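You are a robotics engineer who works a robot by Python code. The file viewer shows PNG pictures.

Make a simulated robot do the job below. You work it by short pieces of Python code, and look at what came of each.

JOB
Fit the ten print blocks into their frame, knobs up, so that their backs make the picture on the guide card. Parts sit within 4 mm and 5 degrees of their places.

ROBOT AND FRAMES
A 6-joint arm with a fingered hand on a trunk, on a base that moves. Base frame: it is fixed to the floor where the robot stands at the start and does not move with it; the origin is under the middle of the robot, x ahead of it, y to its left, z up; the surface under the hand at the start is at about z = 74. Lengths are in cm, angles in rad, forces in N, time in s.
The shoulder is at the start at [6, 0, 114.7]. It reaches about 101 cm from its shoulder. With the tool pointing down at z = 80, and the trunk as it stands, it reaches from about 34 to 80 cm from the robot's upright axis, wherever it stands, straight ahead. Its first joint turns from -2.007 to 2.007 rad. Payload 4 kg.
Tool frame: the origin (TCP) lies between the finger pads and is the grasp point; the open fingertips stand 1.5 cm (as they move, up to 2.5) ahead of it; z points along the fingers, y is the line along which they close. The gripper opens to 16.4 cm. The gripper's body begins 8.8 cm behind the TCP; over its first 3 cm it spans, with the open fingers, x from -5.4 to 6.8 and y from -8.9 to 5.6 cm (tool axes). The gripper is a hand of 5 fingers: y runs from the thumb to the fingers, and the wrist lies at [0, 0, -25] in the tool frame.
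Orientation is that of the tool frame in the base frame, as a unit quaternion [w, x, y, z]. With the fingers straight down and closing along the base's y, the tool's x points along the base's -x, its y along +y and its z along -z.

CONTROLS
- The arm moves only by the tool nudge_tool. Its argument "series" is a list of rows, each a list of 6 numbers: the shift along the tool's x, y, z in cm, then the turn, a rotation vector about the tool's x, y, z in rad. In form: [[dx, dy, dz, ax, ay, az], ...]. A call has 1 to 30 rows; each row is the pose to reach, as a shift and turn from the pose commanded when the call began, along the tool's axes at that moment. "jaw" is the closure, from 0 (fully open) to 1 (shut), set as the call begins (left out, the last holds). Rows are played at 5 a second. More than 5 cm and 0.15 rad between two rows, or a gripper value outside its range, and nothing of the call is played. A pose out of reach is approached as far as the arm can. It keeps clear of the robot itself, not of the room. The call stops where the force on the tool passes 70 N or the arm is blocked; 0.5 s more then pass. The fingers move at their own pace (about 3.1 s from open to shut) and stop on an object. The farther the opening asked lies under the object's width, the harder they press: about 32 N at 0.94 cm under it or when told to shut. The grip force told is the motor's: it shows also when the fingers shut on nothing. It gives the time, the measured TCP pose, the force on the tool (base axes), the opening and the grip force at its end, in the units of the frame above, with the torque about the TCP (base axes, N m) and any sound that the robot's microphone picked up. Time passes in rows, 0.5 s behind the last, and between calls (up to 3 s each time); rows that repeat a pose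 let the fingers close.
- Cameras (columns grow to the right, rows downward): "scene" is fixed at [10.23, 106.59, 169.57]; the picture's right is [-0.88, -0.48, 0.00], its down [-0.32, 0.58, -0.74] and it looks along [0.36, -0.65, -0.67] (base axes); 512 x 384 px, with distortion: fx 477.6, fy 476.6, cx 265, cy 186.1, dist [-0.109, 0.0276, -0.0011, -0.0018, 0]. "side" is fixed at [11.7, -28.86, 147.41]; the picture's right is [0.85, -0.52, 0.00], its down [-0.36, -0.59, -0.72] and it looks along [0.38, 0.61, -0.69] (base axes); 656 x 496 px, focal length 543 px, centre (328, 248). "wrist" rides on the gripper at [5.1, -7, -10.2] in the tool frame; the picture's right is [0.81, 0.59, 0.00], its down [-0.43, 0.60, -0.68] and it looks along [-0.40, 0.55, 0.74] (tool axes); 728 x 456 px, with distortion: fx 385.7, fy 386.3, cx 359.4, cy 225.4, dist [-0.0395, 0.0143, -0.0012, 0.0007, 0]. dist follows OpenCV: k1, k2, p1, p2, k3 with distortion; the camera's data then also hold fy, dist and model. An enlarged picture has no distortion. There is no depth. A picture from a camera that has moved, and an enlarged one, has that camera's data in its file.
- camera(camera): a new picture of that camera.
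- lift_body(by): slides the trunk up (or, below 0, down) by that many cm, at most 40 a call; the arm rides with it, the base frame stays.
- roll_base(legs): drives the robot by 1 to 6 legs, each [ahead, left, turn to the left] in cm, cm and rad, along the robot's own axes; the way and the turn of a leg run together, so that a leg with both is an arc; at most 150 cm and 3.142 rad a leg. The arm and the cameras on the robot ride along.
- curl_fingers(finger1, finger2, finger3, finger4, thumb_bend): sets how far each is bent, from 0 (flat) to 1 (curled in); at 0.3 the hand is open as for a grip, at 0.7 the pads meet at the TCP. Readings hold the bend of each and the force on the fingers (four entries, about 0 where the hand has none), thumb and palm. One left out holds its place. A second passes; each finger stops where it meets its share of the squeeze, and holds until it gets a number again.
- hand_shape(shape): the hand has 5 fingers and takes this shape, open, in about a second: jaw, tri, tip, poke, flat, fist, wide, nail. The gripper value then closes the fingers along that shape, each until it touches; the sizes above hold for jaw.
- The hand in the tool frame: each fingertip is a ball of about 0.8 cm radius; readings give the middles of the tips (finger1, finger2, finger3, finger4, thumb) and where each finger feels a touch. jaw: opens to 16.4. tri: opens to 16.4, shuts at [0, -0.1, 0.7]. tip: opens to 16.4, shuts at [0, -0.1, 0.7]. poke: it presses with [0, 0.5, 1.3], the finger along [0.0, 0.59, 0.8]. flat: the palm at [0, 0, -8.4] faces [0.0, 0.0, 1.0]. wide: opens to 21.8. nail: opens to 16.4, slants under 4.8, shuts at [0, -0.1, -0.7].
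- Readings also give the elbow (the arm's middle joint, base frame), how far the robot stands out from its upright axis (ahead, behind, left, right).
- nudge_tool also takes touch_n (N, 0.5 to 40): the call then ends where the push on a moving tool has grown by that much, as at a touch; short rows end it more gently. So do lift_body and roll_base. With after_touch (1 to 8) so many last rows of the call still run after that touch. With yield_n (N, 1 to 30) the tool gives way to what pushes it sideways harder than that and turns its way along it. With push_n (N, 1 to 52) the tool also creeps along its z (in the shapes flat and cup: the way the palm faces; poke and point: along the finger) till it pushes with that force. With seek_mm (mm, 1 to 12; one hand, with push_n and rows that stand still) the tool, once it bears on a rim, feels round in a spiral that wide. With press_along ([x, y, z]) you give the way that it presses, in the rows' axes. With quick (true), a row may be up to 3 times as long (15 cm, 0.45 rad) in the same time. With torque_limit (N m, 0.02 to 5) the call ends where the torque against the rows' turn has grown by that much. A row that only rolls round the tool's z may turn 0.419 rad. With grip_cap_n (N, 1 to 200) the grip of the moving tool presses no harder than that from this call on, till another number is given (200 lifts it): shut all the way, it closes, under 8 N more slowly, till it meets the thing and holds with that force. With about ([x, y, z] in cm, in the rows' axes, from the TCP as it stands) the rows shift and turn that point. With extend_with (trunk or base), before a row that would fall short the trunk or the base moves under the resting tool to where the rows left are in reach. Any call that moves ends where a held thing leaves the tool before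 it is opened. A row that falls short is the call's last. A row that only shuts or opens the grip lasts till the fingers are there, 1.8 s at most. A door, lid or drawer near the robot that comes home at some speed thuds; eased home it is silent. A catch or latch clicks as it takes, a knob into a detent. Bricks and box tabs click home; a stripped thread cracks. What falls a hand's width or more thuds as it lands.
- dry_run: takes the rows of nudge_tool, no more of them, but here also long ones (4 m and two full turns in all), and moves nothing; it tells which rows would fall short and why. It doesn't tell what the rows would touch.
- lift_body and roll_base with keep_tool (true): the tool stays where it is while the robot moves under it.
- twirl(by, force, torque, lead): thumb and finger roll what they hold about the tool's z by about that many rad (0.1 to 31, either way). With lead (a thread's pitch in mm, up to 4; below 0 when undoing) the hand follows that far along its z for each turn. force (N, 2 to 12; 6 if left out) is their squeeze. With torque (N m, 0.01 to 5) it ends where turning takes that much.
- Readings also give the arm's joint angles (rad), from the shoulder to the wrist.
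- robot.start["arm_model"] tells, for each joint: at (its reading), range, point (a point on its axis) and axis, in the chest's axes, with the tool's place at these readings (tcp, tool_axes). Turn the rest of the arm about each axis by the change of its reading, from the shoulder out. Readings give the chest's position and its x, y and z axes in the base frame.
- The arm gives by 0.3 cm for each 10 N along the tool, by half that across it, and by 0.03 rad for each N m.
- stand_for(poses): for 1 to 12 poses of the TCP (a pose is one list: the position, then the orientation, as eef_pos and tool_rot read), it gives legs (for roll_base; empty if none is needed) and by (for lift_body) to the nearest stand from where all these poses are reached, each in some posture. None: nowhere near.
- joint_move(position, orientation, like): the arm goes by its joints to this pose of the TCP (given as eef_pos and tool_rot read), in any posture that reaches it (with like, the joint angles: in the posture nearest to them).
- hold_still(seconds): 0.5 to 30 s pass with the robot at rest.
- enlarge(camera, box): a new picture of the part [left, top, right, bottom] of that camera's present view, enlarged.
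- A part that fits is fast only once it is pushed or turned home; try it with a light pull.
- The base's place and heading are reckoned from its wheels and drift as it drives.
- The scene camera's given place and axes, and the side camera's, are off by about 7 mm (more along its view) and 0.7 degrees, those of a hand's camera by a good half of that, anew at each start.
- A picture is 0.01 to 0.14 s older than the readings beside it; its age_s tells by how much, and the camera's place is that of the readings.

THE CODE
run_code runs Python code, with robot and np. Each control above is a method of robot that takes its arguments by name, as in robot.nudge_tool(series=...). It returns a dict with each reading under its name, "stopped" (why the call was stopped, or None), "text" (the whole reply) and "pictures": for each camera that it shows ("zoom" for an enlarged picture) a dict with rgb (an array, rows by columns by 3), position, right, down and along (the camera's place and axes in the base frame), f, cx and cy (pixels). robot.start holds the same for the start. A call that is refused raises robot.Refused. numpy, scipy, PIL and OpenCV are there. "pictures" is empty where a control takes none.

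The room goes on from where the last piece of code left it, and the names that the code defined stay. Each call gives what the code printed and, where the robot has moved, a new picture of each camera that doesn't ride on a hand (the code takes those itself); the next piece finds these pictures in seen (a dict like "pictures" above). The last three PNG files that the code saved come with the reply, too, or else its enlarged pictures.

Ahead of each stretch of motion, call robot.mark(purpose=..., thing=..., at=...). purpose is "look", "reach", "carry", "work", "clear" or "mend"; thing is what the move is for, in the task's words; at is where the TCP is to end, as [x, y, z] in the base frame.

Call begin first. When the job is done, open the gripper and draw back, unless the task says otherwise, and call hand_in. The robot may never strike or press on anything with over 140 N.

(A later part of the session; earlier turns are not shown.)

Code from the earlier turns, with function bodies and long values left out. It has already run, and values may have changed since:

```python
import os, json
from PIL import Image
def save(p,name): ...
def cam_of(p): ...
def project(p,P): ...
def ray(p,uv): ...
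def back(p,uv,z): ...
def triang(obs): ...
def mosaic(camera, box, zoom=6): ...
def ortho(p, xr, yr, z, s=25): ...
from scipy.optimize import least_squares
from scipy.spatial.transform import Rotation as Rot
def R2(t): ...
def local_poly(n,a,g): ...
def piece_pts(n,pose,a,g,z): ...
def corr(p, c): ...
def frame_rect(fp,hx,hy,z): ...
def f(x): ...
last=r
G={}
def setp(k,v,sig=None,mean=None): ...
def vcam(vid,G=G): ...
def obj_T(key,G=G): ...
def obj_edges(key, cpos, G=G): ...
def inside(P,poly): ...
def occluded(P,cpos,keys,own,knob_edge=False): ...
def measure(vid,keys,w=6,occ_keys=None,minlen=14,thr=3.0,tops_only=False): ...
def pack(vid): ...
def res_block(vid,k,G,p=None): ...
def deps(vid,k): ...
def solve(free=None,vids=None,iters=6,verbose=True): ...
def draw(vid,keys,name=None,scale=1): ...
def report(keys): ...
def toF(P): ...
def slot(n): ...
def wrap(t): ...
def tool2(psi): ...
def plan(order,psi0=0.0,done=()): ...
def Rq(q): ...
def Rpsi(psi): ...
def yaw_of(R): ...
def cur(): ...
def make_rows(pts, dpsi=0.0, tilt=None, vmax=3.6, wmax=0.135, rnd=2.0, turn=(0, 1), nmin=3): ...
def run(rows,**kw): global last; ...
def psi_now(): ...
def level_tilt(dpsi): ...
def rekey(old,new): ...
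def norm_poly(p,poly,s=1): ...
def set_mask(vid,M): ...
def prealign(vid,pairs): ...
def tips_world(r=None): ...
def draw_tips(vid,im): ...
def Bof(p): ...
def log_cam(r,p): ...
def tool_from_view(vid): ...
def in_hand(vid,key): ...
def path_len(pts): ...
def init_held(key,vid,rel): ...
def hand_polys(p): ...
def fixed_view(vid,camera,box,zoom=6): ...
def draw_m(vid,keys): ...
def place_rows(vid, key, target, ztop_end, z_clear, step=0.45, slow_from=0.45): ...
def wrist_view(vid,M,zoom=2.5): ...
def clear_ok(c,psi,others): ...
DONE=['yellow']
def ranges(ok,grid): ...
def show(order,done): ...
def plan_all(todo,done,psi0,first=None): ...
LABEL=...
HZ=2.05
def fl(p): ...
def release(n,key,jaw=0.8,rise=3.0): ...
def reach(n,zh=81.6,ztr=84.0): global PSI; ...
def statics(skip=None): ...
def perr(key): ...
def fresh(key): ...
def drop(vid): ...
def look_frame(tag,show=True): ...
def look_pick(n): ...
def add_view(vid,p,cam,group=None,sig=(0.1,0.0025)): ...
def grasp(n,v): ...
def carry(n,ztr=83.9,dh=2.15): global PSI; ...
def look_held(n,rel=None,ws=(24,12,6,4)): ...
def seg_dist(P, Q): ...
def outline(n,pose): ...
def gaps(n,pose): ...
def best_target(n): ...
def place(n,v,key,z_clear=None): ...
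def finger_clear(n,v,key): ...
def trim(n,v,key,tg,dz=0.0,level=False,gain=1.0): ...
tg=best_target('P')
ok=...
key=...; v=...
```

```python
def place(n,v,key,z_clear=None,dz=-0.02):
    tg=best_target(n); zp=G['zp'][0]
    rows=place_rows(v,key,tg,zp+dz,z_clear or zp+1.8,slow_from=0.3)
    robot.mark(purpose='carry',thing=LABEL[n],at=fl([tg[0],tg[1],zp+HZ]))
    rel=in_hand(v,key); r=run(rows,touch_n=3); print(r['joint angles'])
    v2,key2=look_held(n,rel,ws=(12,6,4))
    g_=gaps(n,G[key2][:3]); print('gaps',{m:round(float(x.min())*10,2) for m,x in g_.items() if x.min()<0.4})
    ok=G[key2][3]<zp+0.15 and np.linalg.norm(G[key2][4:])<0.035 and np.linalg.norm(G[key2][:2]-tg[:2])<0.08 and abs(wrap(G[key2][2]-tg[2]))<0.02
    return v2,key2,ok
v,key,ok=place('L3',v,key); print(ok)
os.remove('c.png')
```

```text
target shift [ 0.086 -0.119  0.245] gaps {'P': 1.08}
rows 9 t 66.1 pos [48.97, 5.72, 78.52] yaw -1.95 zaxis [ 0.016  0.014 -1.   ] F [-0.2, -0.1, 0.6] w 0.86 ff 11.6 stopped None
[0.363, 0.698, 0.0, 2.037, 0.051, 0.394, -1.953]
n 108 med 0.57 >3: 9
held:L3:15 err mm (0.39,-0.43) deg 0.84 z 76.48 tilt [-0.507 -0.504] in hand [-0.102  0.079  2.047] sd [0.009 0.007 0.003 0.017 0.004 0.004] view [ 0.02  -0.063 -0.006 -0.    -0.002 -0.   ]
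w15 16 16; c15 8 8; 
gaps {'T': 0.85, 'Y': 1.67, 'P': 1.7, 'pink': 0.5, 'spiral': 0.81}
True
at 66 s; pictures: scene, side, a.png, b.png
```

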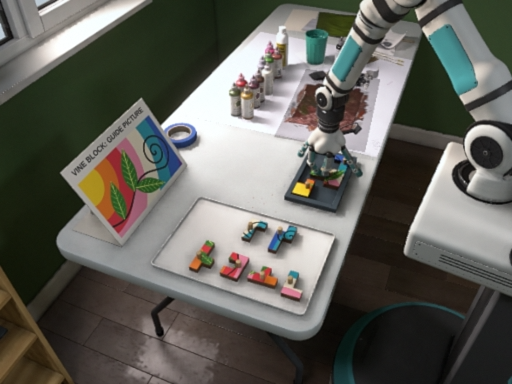

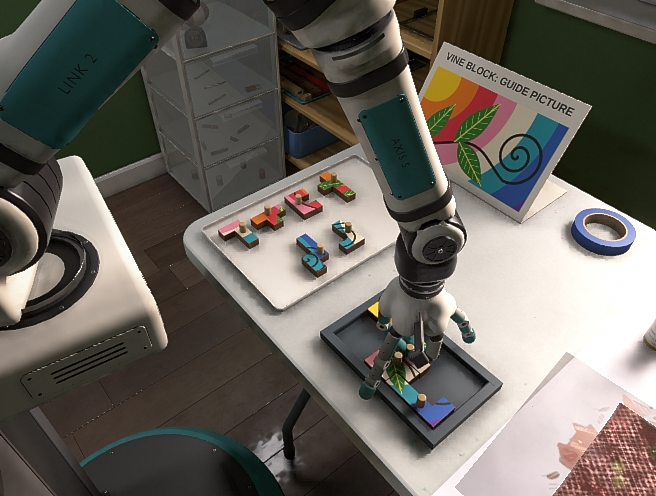

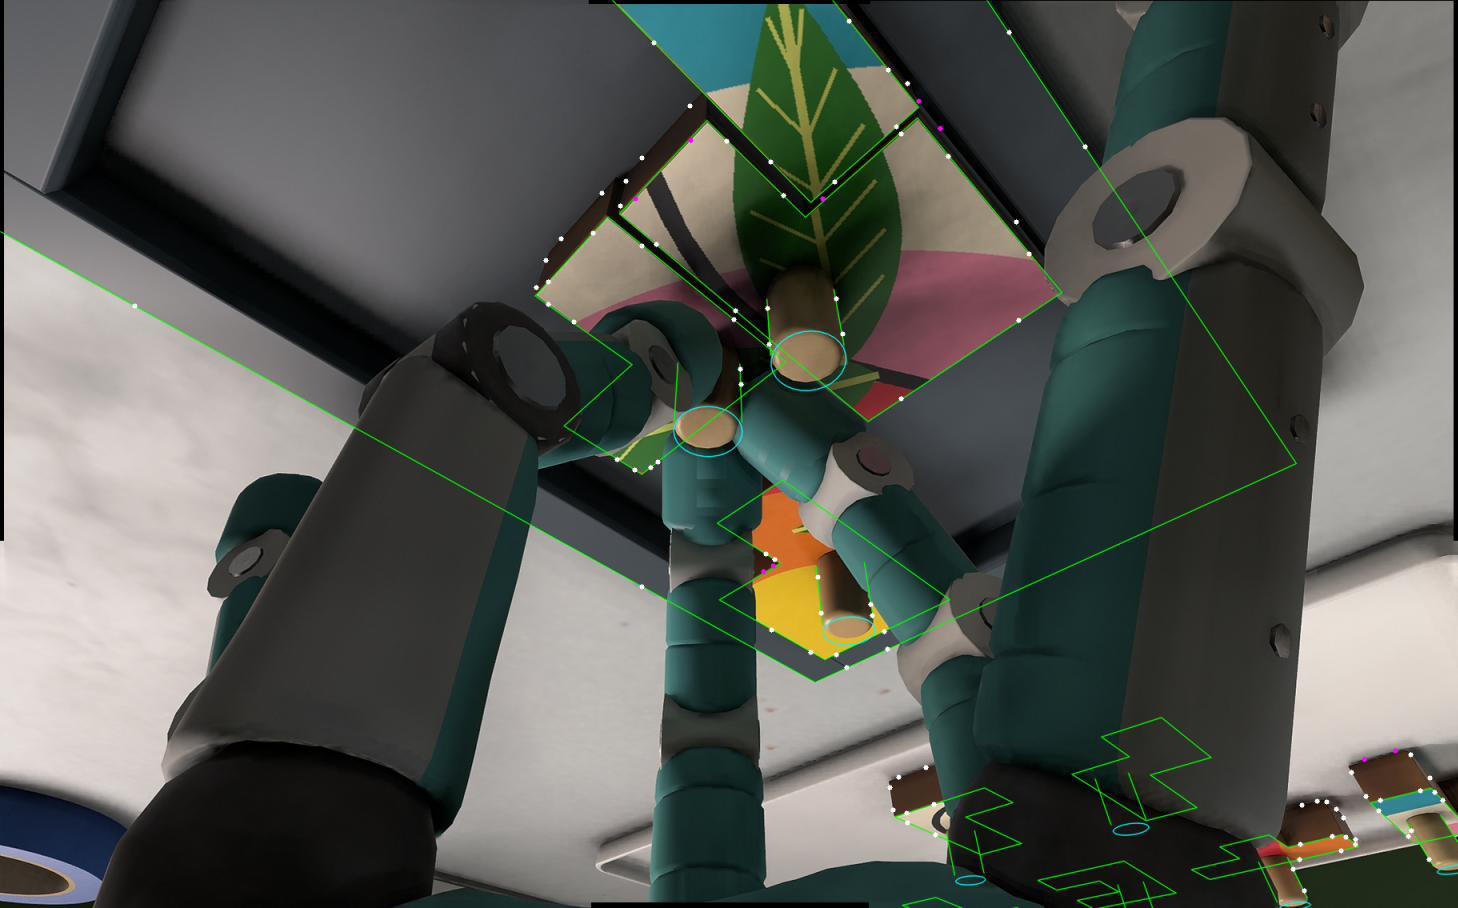

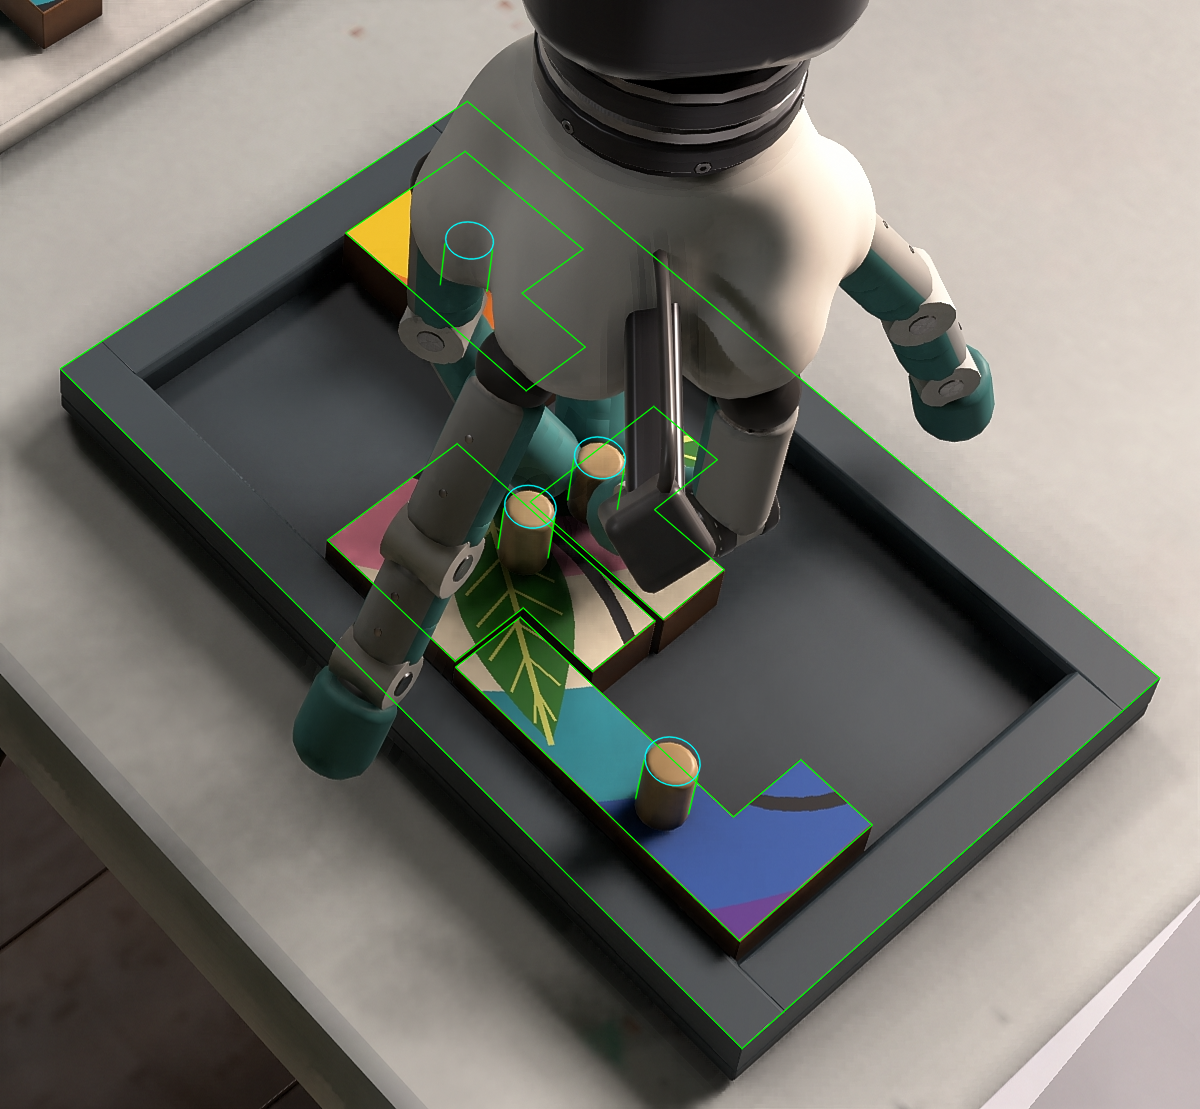

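```python
def fetch(prev,key,n,tag):
    release(prev,key)
    reach(n,zh=81.6)
    im=look_frame(tag)
    v,s,ok=look_pick(n); print('pick check',ok)
    if not ok:
        Image.fromarray(im).resize((900,787)).save('a.png'); draw(v,statics(),'b.png',scale=0.7); draw(s,statics(),'c.png',scale=0.8); return v,s,False
    ok=grasp(n,v); print('grip',ok)
    if not ok: return v,s,False
    carry(n,dh=2.5); v,key=look_held(n); ok=finger_clear(n,v,key)
    Image.fromarray(im).resize((900,787)).save('c.png')
    return v,key,ok
v,key,ok=fetch('L3',key,'U','4'); print(ok)
```

```text
rows 5 t 68.6 pos [48.92, 5.81, 81.58] yaw -1.95 zaxis [ 0.016  0.014 -1.   ] F [-0.2, 0.5, 0.4] w 3.39 ff 0.1 stopped None
rows 13 t 72.2 pos [52.96, 46.99, 81.66] yaw 5.62 zaxis [-0.     0.002 -1.   ] F [0.2, 0.5, 0.6] w 3.39 ff 0.0 stopped None
n 138 med 0.42 >3: 1
frame shift [-0.    -0.001 -0.   ] zp [76.486]
put:yellow err mm (-0.08,0.03) deg 0.63
put:L5 err mm (-0.57,0.13) deg 0.28
put:P err mm (0.12,0.43) deg 0.85
put:L3 err mm (0.38,-0.57) deg 0.89
n 108 med 0.61 >3: 5
tray:U moved [-0.006 -0.007 -0.001] obs 54 good 54 view [-0.015 -0.143 -0.076 -0.003 -0.001  0.   ] tool [52.92  46.885 81.612]
pick check True
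rows 4 t 73.4 pos [52.85, 47.21, 78.09] yaw 5.62 zaxis [ 0.  0. -1.] F [-0.3, -1.0, 0.0] w 3.39 ff 0.1 stopped None
rows 1 t 75.3 pos [52.84, 47.2, 78.08] yaw 5.62 zaxis [ 0.  0. -1.] F [0.2, -0.6, 0.0] w 0.91 ff 8.7 stopped None
[[10.39, -3.39, -0.1], [0.56, 0.83, 0.65], [-0.6, 1.03, 0.73], [-10.54, -3.58, -0.4], [-0.05, -1.23, 0.59]] [0.1, 4.2, 5.0, 0.1, 7.5, 0.1]
grip True
rows 14 t 79.0 pos [43.01, 12.28, 81.11] yaw 8.02 zaxis [-0.004  0.004 -1.   ] F [-0.9, -0.3, 0.3] w 0.84 ff 12.1 stopped None
[[8.96, -2.89, 0.55], [0.56, 0.83, 0.65], [-0.6, 1.03, 0.73], [-9.64, -3.21, 0.16], [0.0, -1.21, 0.58]] [0.0, 5.5, 7.8, 0.0, 11.3, 0.1] [0.246, 0.531, 0.0, 2.276, 0.007, 0.337, -1.97]
n 144 med 0.62 >3: 2
held:U:17 err mm (-0.31,-1.86) deg -1.29 z 79.28 tilt [-0.625  4.213] in hand [-0.148 -0.053  1.899] sd [0.006 0.006 0.002 0.014 0.003 0.004] view [ 0.142  0.009 -0.146  0.001  0.001  0.001]
w17 16 14; s17 8 8; c17 14 14; 
tips to nearest knob [12.177  8.062  6.947  3.637  6.535] tip bottoms over block tops [-0.126  0.397  0.402  1.612  0.5  ]
False
at 79 s; pictures: scene, side, a.png, b.png, c.png
```

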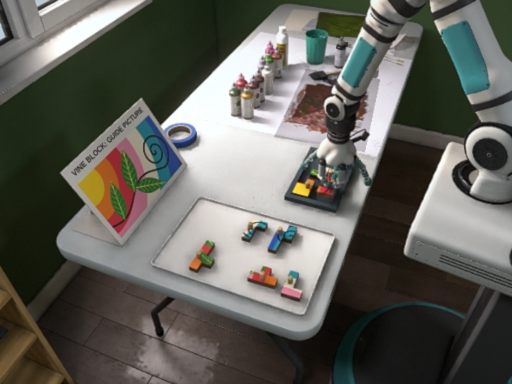

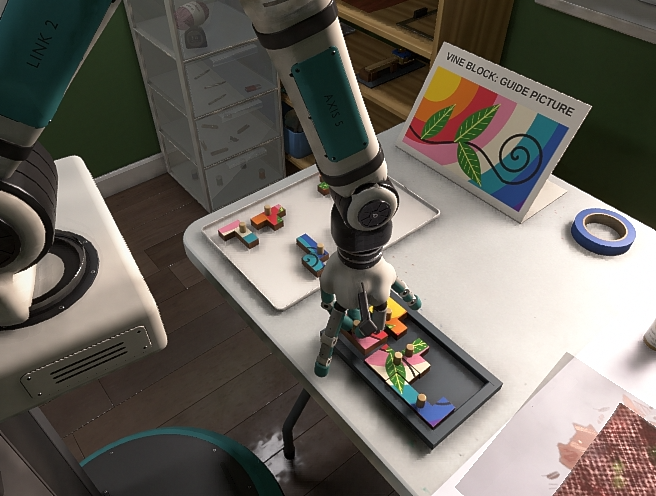

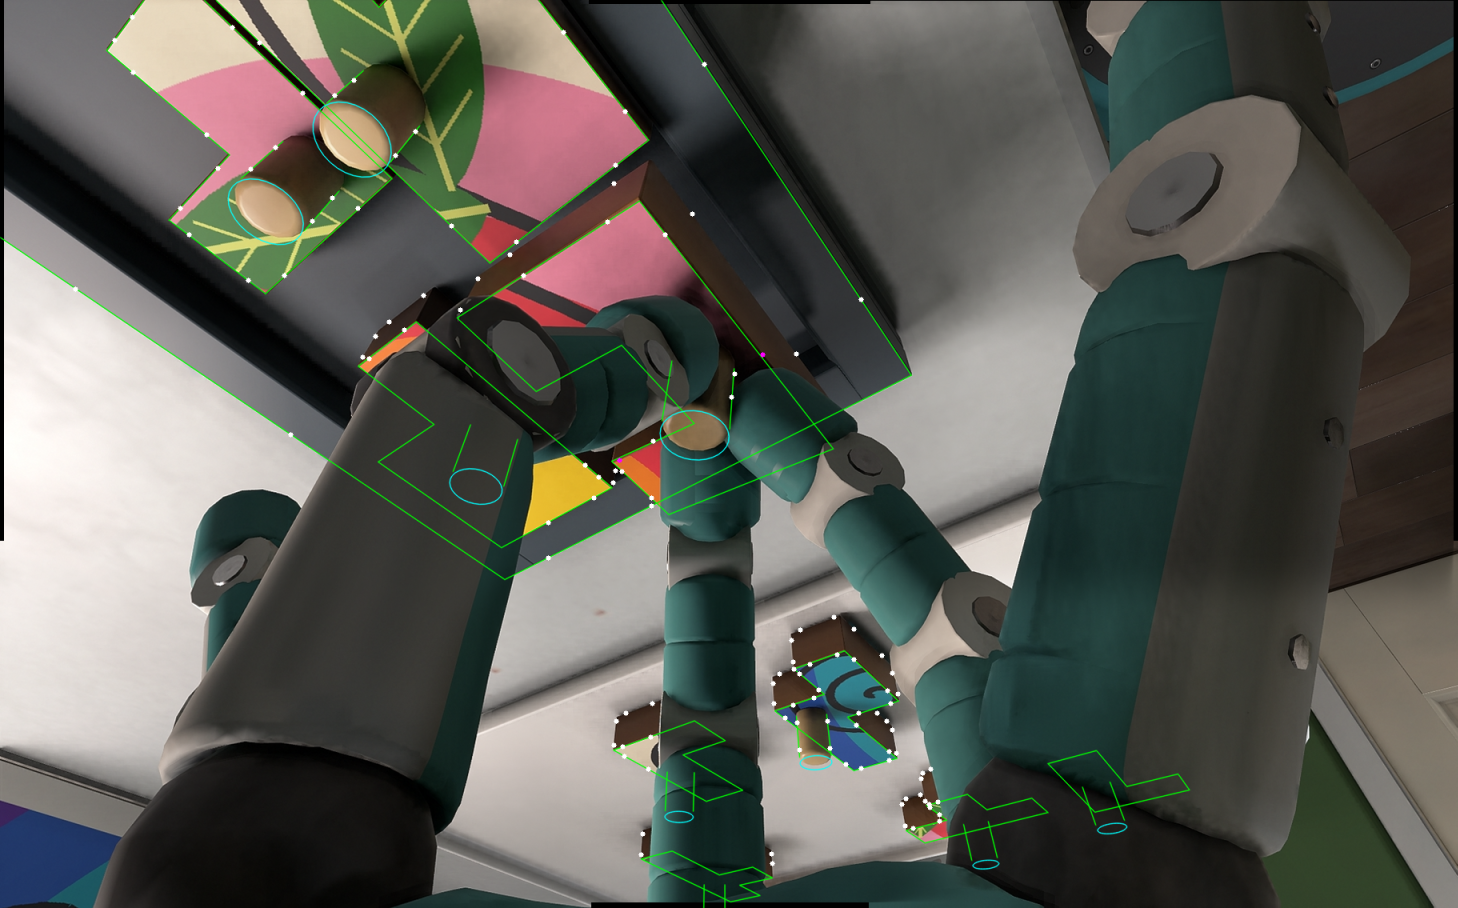

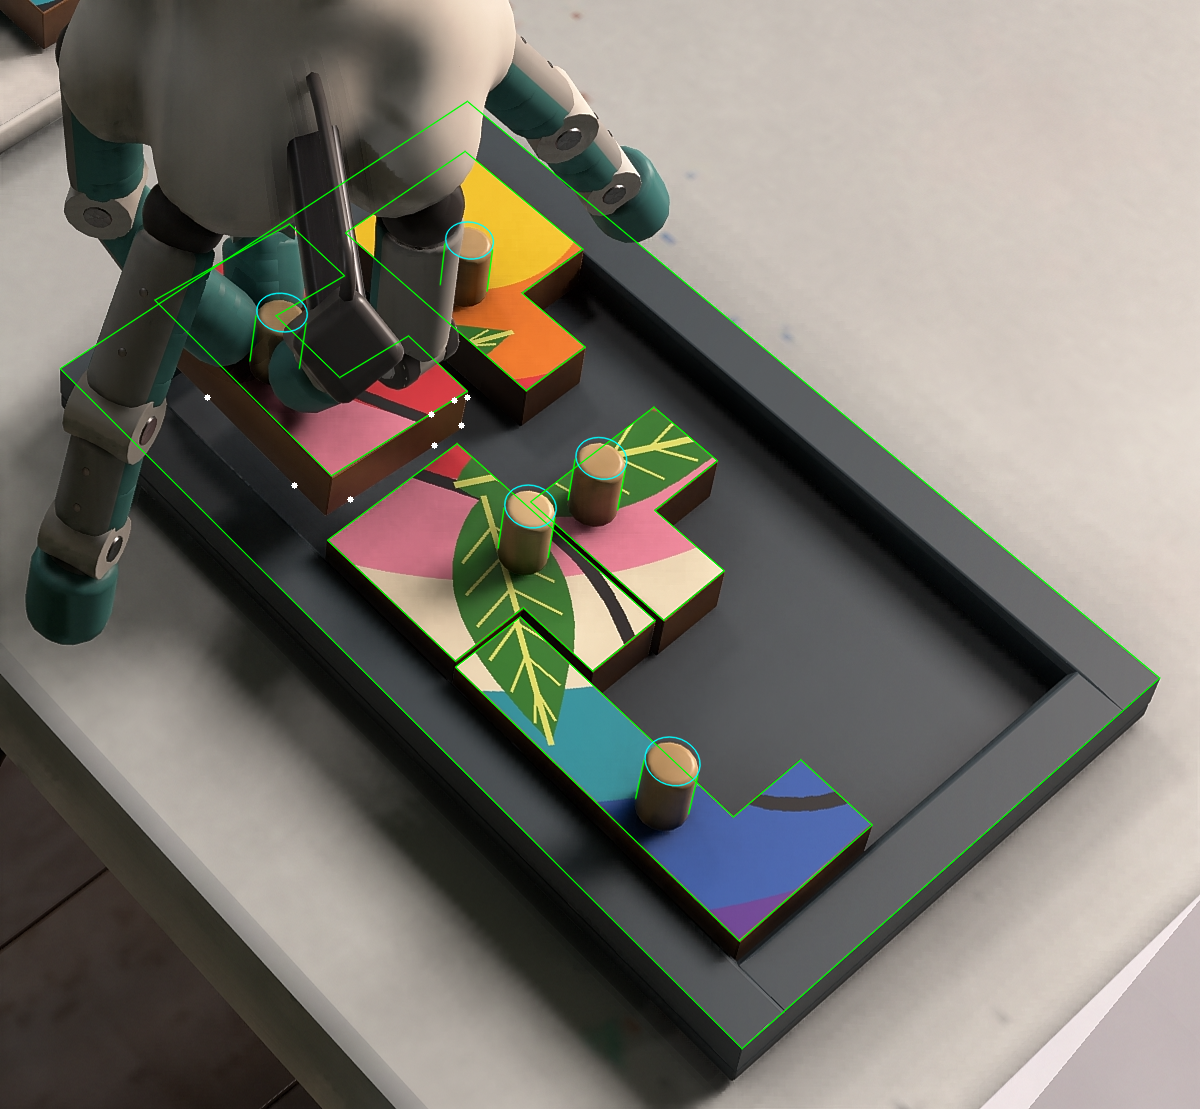

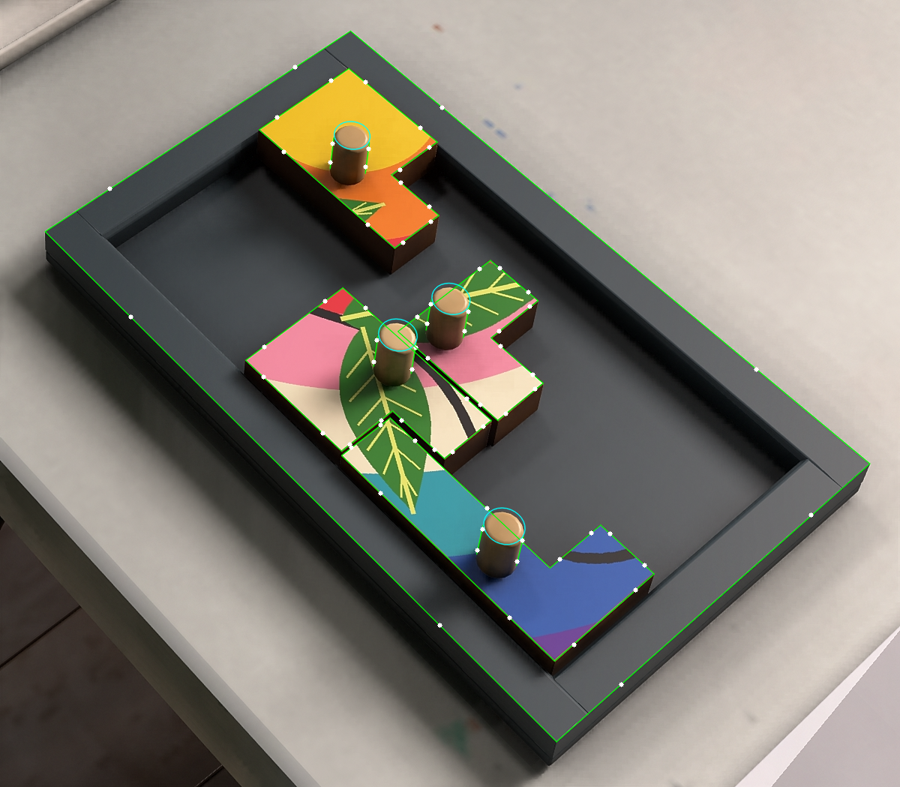

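```python
def to_rim(n,v,key):
    tg=best_target(n); zp=G['zp'][0]
    rows=place_rows(v,key,tg,zp+1.85,zp+1.85)
    robot.mark(purpose='carry',thing=LABEL[n],at=fl([tg[0],tg[1],zp+HZ]))
    rel=in_hand(v,key); run(rows,touch_n=3)
    return look_held(n,rel,ws=(12,6,4))
v,key=to_rim('U',v,key)
good=np.linalg.norm(G[key][:2]-slot('U'))<0.25 and np.linalg.norm(G[key][4:])<0.03
if good:
    v,key,ok=place('U',v,key); print(ok)
os.remove('c.png')
```

```text
target shift [-0.08   0.146  0.278] gaps {'wall': 1.39, 'P': 1.14}
rows 3 t 80.0 pos [43.08, 12.31, 80.04] yaw 9.41 zaxis [ 0.073  0.01  -0.997] F [0.1, -0.8, 0.3] w 0.85 ff 12.0 stopped None
n 152 med 0.55 >3: 1
held:U:18 err mm (1.57,-0.52) deg -0.35 z 78.32 tilt [-1.056 -0.821] in hand [-0.15  -0.05   1.884] sd [0.006 0.006 0.002 0.013 0.003 0.004] view [-0.037  0.035  0.081 -0.001  0.001 -0.001]
w18 16 15; s18 6 6; c18 14 14; 
target shift [-0.08   0.146  0.278] gaps {'wall': 1.39, 'P': 1.14}
rows 9 t 81.8 pos [43.11, 12.49, 78.97] yaw 10.34 zaxis [ 0.061  0.038 -0.997] F [-0.6, -0.7, 1.3] w 0.86 ff 12.3 stopped stopped in row 7: the force on the tool changed by as much as was asked; the commanded pose now lies on the row's line, as far along as the tool got
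[0.269, 0.585, 0.0, 2.297, 0.236, 0.218, -2.253]
n 148 med 0.57 >3: 1
held:U:19 err mm (2.08,2.38) deg 0.44 z 77.09 tilt [8.179 1.517] in hand [-0.162  0.     1.833] sd [0.007 0.007 0.002 0.015 0.003 0.004] view [ 0.178  0.108 -0.168  0.    -0.001  0.   ]
w19 14 13; s19 4 4; c19 16 16; 
gaps {'wall': -0.94, 'Y': -1.47, 'P': 3.45}
False
at 82 s; pictures: scene, side, a.png, b.png
```

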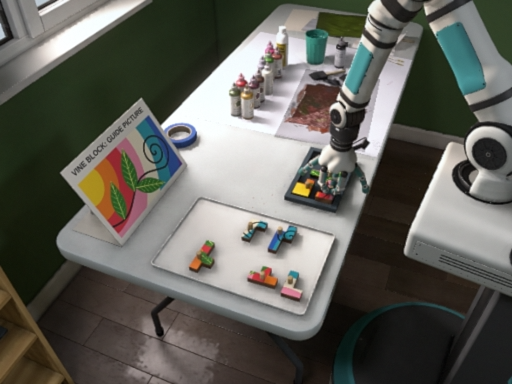

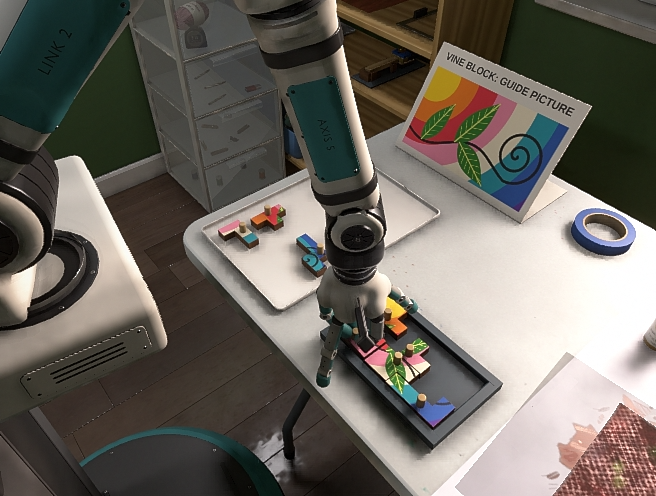

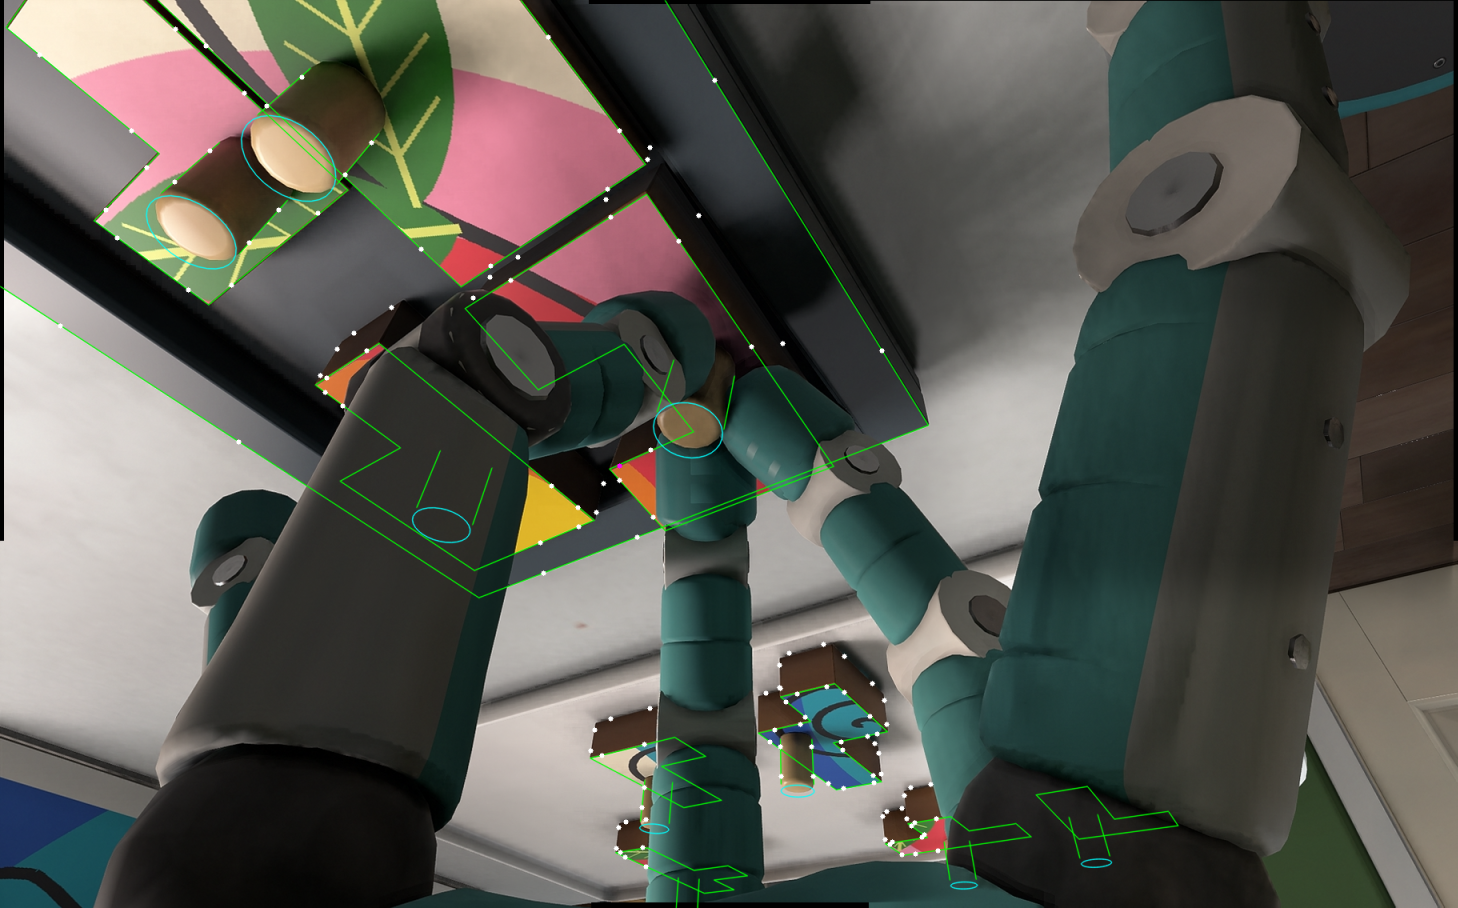

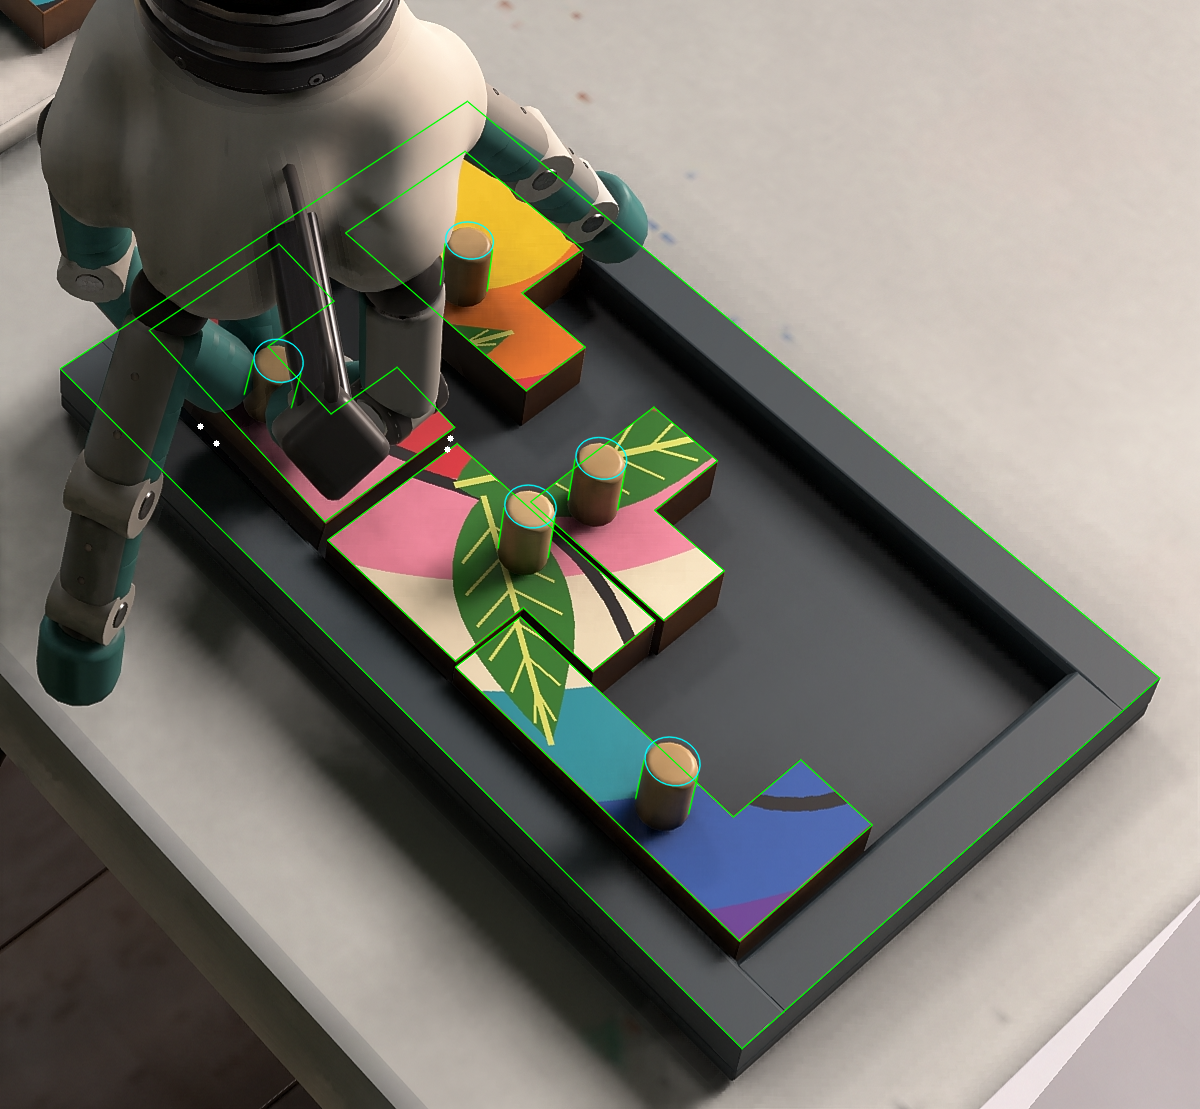

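```python
AM=robot.start['arm_model']
def fk(q):
    R=np.array(AM['tool_axes']).T.copy(); p=np.array(AM['tcp'],float)
    for j in range(6,-1,-1):
        ax=np.array(AM['axis'][j],float)
        if not ax.any(): continue
        Rj=Rot.from_rotvec(ax/np.linalg.norm(ax)*(q[j]-AM['at'][j])).as_matrix(); c=np.array(AM['point'][j])
        p=c+Rj@(p-c); R=Rj@R
    U,_,Vt=np.linalg.svd(R); return p,U@Vt
JI=[0,1,3,4,5,6]
def ik(p,R,q0):
    def f(x):
        q=np.array(q0,float); q[JI]=x; pp,RR=fk(q); return np.r_[pp-p,30*Rot.from_matrix(RR@R.T).as_rotvec()]
    q=np.array(q0,float); q[JI]=least_squares(f,q[JI]).x; return q
def analyse(q0,q1,v,key,tg,zend):
    t,R=tool_from_view(v); Ro,to=obj_T(key); Rw=Rot.from_rotvec([0,0,tg[2]]).as_matrix()@Ro.T
    d=np.r_[tg[:2],zend]+Rw@(t-to)-t
    p0,R0=fk(q0); qc=ik(p0+d,Rw@R0,q0); p1,R1=fk(q1)
    print(' cmd dq',(qc-q0)[JI],'\n err dq',(np.array(q1)-qc)[JI],'\n fk err',p1-p0-d,Rot.from_matrix(R1@(Rw@R0).T).as_rotvec())
ph=G['frame'][2]
print('P'); analyse([0.387,0.618,0,2.103,0.016,0.424,-0.188],[0.367,0.672,0,2.098,-0.019,0.361,-0.086],'w10','held:P:10',np.r_[slot('P')+[-.009,.023],ph-0.0036],76.43)
print('L3'); analyse([0.354,0.648,0,2.039,0.007,0.457,-1.918],[0.363,0.698,0,2.037,0.051,0.394,-1.953],'w14','held:L3:14',np.r_[slot('L3')+[.009,-.012],ph+0.0043],76.465)
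print('Ptrim'); analyse([0.367,0.672,0,2.098,-0.019,0.361,-0.086],[0.37,0.67,0,2.1,-0.021,0.361,-0.096],'w11','held:P:11',np.r_[slot('P')+[-.009,.023],ph-0.0036],76.5)
for a_,b_ in (('w17','w18'),('w18','w19'),('w10','w11'),('w14','w15'),('w7','w8'),('w4','w5')):
    t0_,R0_=tool_from_view(a_); t1_,R1_=tool_from_view(b_); print(a_,b_,t1_-t0_,Rot.from_matrix(R1_@R0_.T).as_rotvec())
print(np.array(place_rows('w18','held:U:18',best_target('U'),76.466,78.286,slow_from=0.3))); print(last['text'])
```

```text
P
 cmd dq [-0.017  0.055 -0.004 -0.044 -0.059  0.105] 
 err dq [-0.003 -0.001 -0.001  0.009 -0.004 -0.003] 
 fk err [0.214 0.123 0.037] [ 0.001 -0.006 -0.003]
L3
 cmd dq [ 0.007  0.055 -0.009  0.04  -0.052 -0.028] 
 err dq [ 0.002 -0.005  0.007  0.004 -0.011 -0.007] 
 fk err [ 0.027 -0.077  0.087] [-0.002 -0.009  0.002]
Ptrim
 cmd dq [ 0.007 -0.006  0.014  0.005 -0.021 -0.015] 
 err dq [-0.004  0.004 -0.012 -0.007  0.021  0.005] 
 fk err [0.078 0.061 0.031] [0.002 0.013 0.005]
w17 w18 [ 0.026  0.135 -0.988] [ 0.007 -0.076  0.023]
w18 w19 [ 0.039  0.194 -1.283] [0.024 0.014 0.017]
w10 w11 [ 0.137  0.55  -2.304] [-0.017 -0.01  -0.05 ]
w14 w15 [-0.058  0.07  -2.268] [ 0.01  -0.018 -0.014]
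w7 w8 [ 0.437  0.185 -1.32 ] [-0.016 -0.002 -0.062]
w4 w5 [-0.14  -0.503 -1.855] [ 0.041 -0.032  0.038]
target shift [-0.08   0.146  0.278] gaps {'wall': 1.39, 'P': 1.14}
[[ 0.131  0.031 -0.131 -0.021  0.011 -0.009]
 [ 0.142  0.031  0.019 -0.021  0.011 -0.009]
 [ 0.176  0.032  0.468 -0.021  0.011 -0.009]
 [ 0.209  0.032  0.916 -0.021  0.011 -0.009]
 [ 0.242  0.033  1.365 -0.021  0.011 -0.009]
 [ 0.253  0.033  1.515 -0.021  0.011 -0.009]
 [ 0.265  0.033  1.664 -0.021  0.011 -0.009]
 [ 0.276  0.033  1.814 -0.021  0.011 -0.009]
 [ 0.277  0.033  1.834 -0.021  0.011 -0.009]]
t: 81.8
eef_pos: [43.11, 12.49, 78.97]
tool_rot: [0.032, -0.09, 0.995, 0.016]
force: [-0.6, -0.7, 1.3]
ft_torque: [0.04, 0.0, 0.0]
grip_width: 0.86
finger_force: 12.3
shape: tri
bend: [0.27, 0.7, 0.69, 0.2, 0.67]
finger forces: [0.1, 5.3, 9.0, 0.0, 12.6, 0.0]
fingertips: [[8.96, -2.89, 0.55], [0.61, 0.69, 0.64], [-0.83, 0.96, 0.59], [-9.64, -3.21, 0.16], [0.03, -1.28, 0.72]]
touch: [-, [0.11, 0.27, 0.77], [-0.52, 0.47, 0.63], -, [-0.15, -0.74, 0.55]]
joint angles: [0.269, 0.585, 0.0, 2.297, 0.236, 0.218, -2.253]
elbow: [27.69, 15.45, 142.06]
joints allow a turn about the tool's z of: [5.236, -0.698]
trunk travel left (down, up): [-67.5, 31.5]
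robot x, y, heading: [0.43, 22.13, -0.002]
stands out: [54.4, 30.8, 30.8, 30.8]
chest position: [0.13, 21.78, 114.69]
chest axes: [[1.0, -0.0049, -0.0012], [0.0049, 1.0, -0.0003], [0.0012, 0.0003, 1.0]]
stopped in row 7: the force on the tool changed by as much as was asked; the commanded pose now lies on the row's line, as far along as the tool got
at 82 s; pictures: none, as the robot has not moved
```

```python
def move_piece(v,key,tg,z,level=True,nrow=4):
    t,R=tool_from_view(v); Ro,to=obj_T(key)
    rv=Rot.from_matrix(Rot.from_rotvec([0,0,tg[2]]).as_matrix()@Ro.T).as_rotvec()
    if not level: rv[:2]=0
    d=np.r_[tg[:2],z]-to
    return [fl(np.r_[R.T@(to+d*u+Rot.from_rotvec(rv*u).as_matrix()@(t-to)-t),R.T@(rv*u)]) for u in np.linspace(0,1,nrow+1)[1:]]
def bottom_gaps(n,key):
    Ro,to=obj_T(key); b=to-Ro[:,2]*G['h'][0]
    out={}
    for pose in (np.r_[b[:2],G[key][2]],G[key][:3]):
        for m,x in gaps(n,pose).items():
            if x.min()<0.4 and (m in DONE or m=='wall'): out[m]=min(out.get(m,9),round(float(x.min())*10,2))
    low=obj_edges(key,np.array([0,0,200.]))[:,0,2].min()
    print('gaps mm',out,'lowest corner over block tops %.2f'%(low-G['zp'][0])); return min(out.values())
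tg=best_target('U'); tgb=tg+[0,0.05,0]
robot.mark(purpose='mend',thing=LABEL['U'],at=fl([tg[0],tg[1],G['zp'][0]+HZ]))
rel=in_hand(v,key); run(move_piece(v,key,tgb,77.9,nrow=5)); print(last['joint angles'])
v,key=look_held('U',rel,ws=(12,6,4)); bottom_gaps('U',key)
os.remove('b.png')
```

```text
target shift [-0.08   0.146  0.278] gaps {'wall': 1.39, 'P': 1.14}
rows 5 t 83.3 pos [42.85, 12.72, 79.62] yaw 10.23 zaxis [ 0.088 -0.108 -0.99 ] F [0.0, 0.3, -1.5] w 0.89 ff 11.9 stopped None
[0.176, 0.548, 0.0, 2.354, -0.599, 0.161, -1.344]
n 134 med 0.62 >3: 12
held:U:20 err mm (-0.98,0.08) deg -0.39 z 77.78 tilt [-7.651 -1.252] in hand [-0.157 -0.069  1.872] sd [0.007 0.007 0.002 0.014 0.003 0.003] view [-0.008  0.065 -0.012  0.002 -0.001 -0.002]
w20 14 14; s20 12 11; c20 14 11; 
gaps mm {'wall': 0.49, 'P': -0.77} lowest corner over block tops -0.77
at 83 s; pictures: scene, side, a.png, c.png
```

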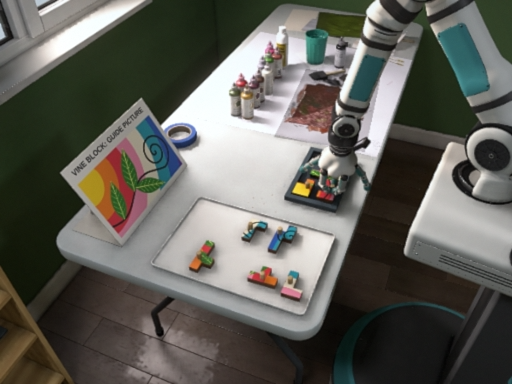

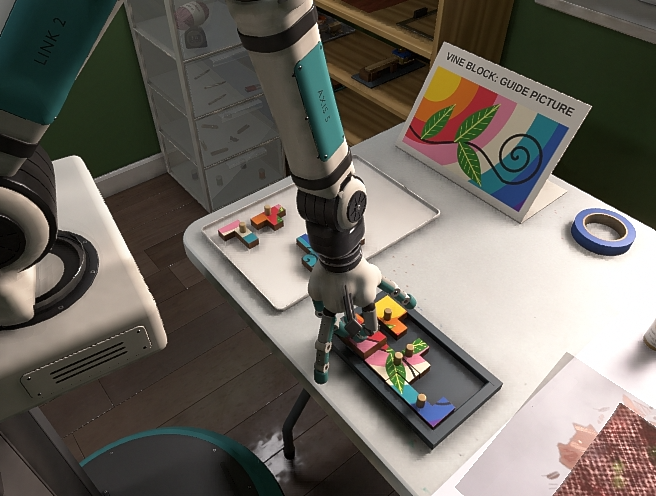

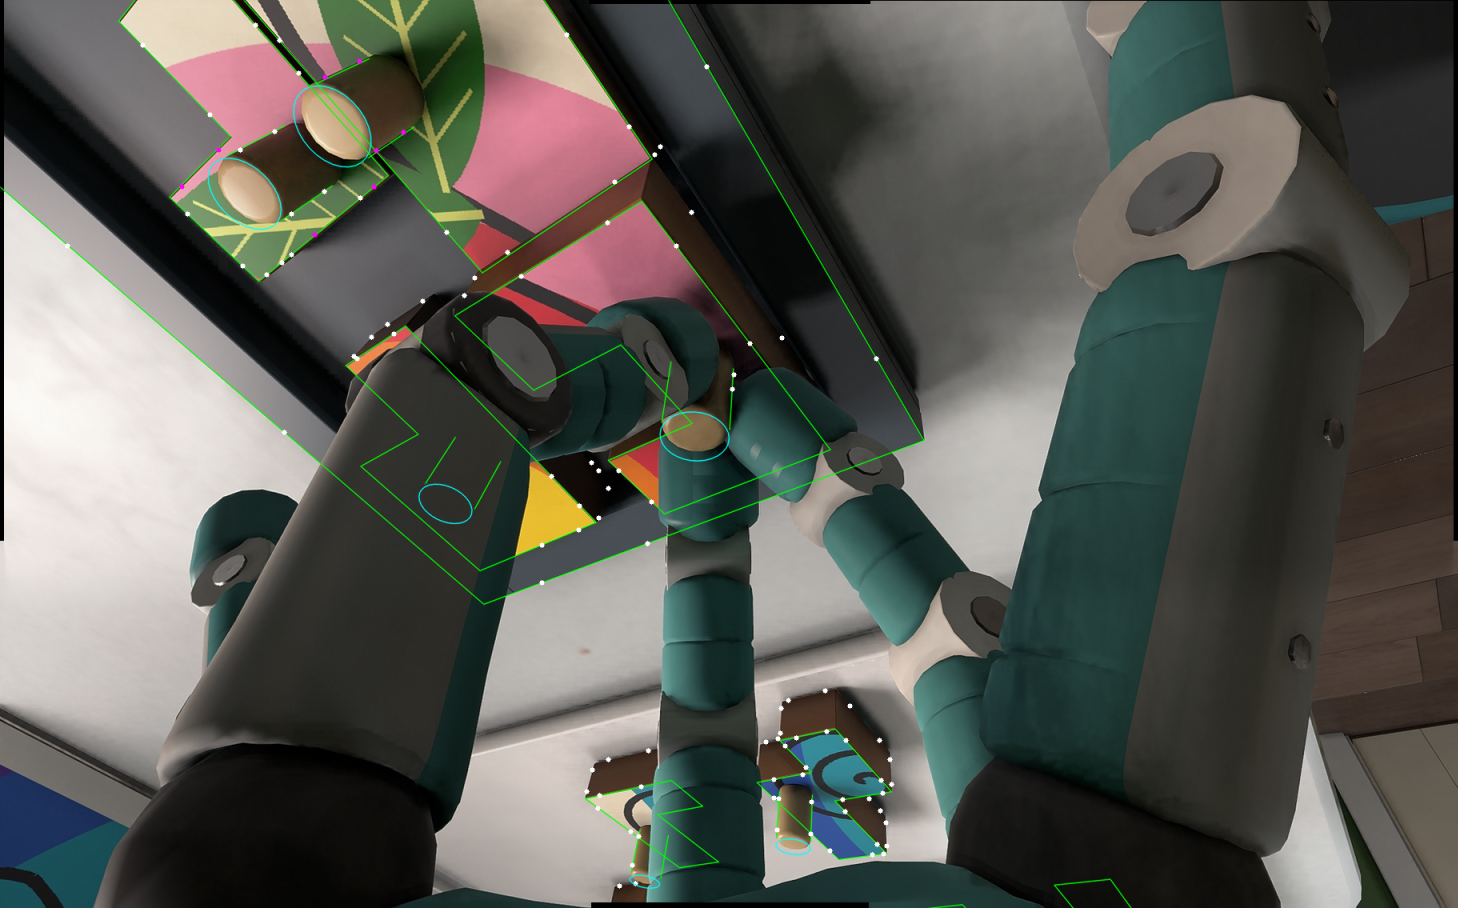

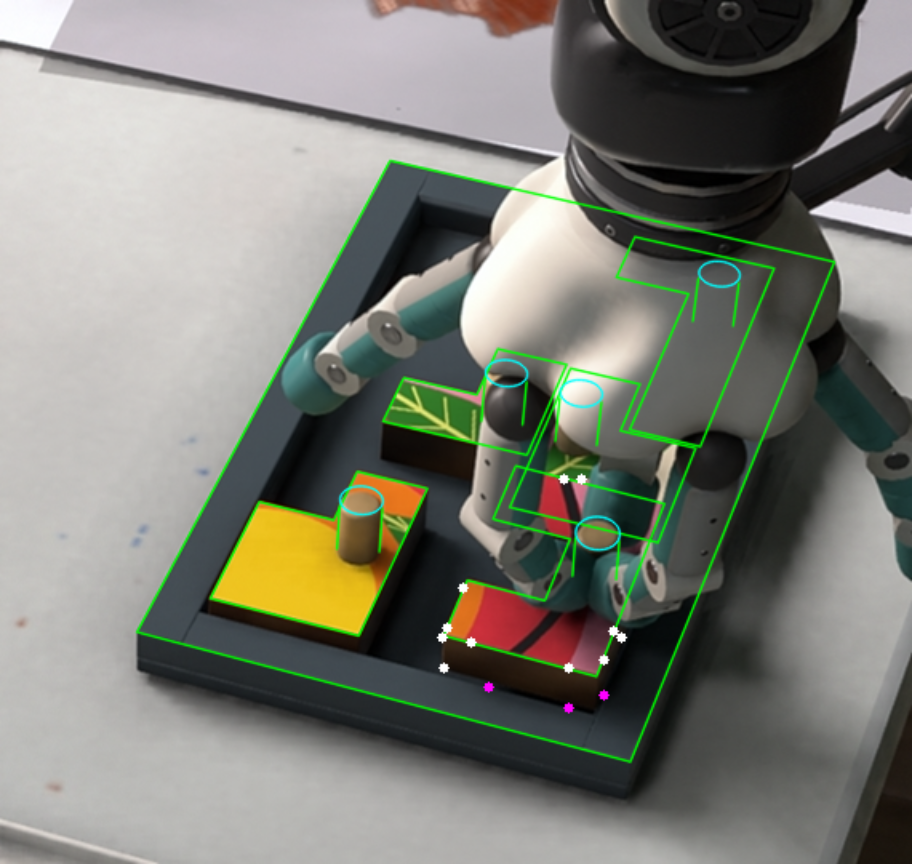

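```python
t,R=tool_from_view(v); Ro,to=obj_T(key); b=to-Ro[:,2]*1.6
rv=Rot.from_matrix(Rot.from_rotvec([0,0,tg[2]]).as_matrix()@Ro.T).as_rotvec()
bt=np.r_[tg[:2]+[0,0.06],75.7]; rows=[]
for us,ur in ((0.7,0.08),(1,0.25),(1,0.45),(1,0.65),(1,0.85),(1,1)):
    pb=np.r_[b[:2]+(bt[:2]-b[:2])*us,b[2]+(bt[2]-b[2])*ur]
    rows.append(fl(np.r_[R.T@(pb+Rot.from_rotvec(rv*ur).as_matrix()@(t-b)-t),R.T@(rv*ur)]))
rel=in_hand(v,key); run(rows,touch_n=4); print(last['joint angles'])
v,key=look_held('U',rel,ws=(12,6,4)); bottom_gaps('U',key)
os.remove('b.png')
```

```text
rows 6 t 85.0 pos [43.0, 12.53, 79.2] yaw 10.91 zaxis [ 0.064  0.024 -0.998] F [0.3, -2.0, 0.0] w 0.89 ff 12.1 stopped None
[0.264, 0.572, 0.0, 2.307, 0.19, 0.209, -2.213]
n 142 med 0.64 >3: 7
held:U:21 err mm (0.99,1.20) deg 0.34 z 77.36 tilt [-0.86  -0.646] in hand [-0.154 -0.093  1.829] sd [0.007 0.008 0.002 0.015 0.004 0.004] view [ 0.027  0.01  -0.124 -0.    -0.002  0.   ]
w21 12 11; s21 4 4; c21 10 10; 
gaps mm {'wall': 0.31, 'P': 1.95} lowest corner over block tops -0.80
at 85 s; pictures: scene, side, a.png, c.png
```

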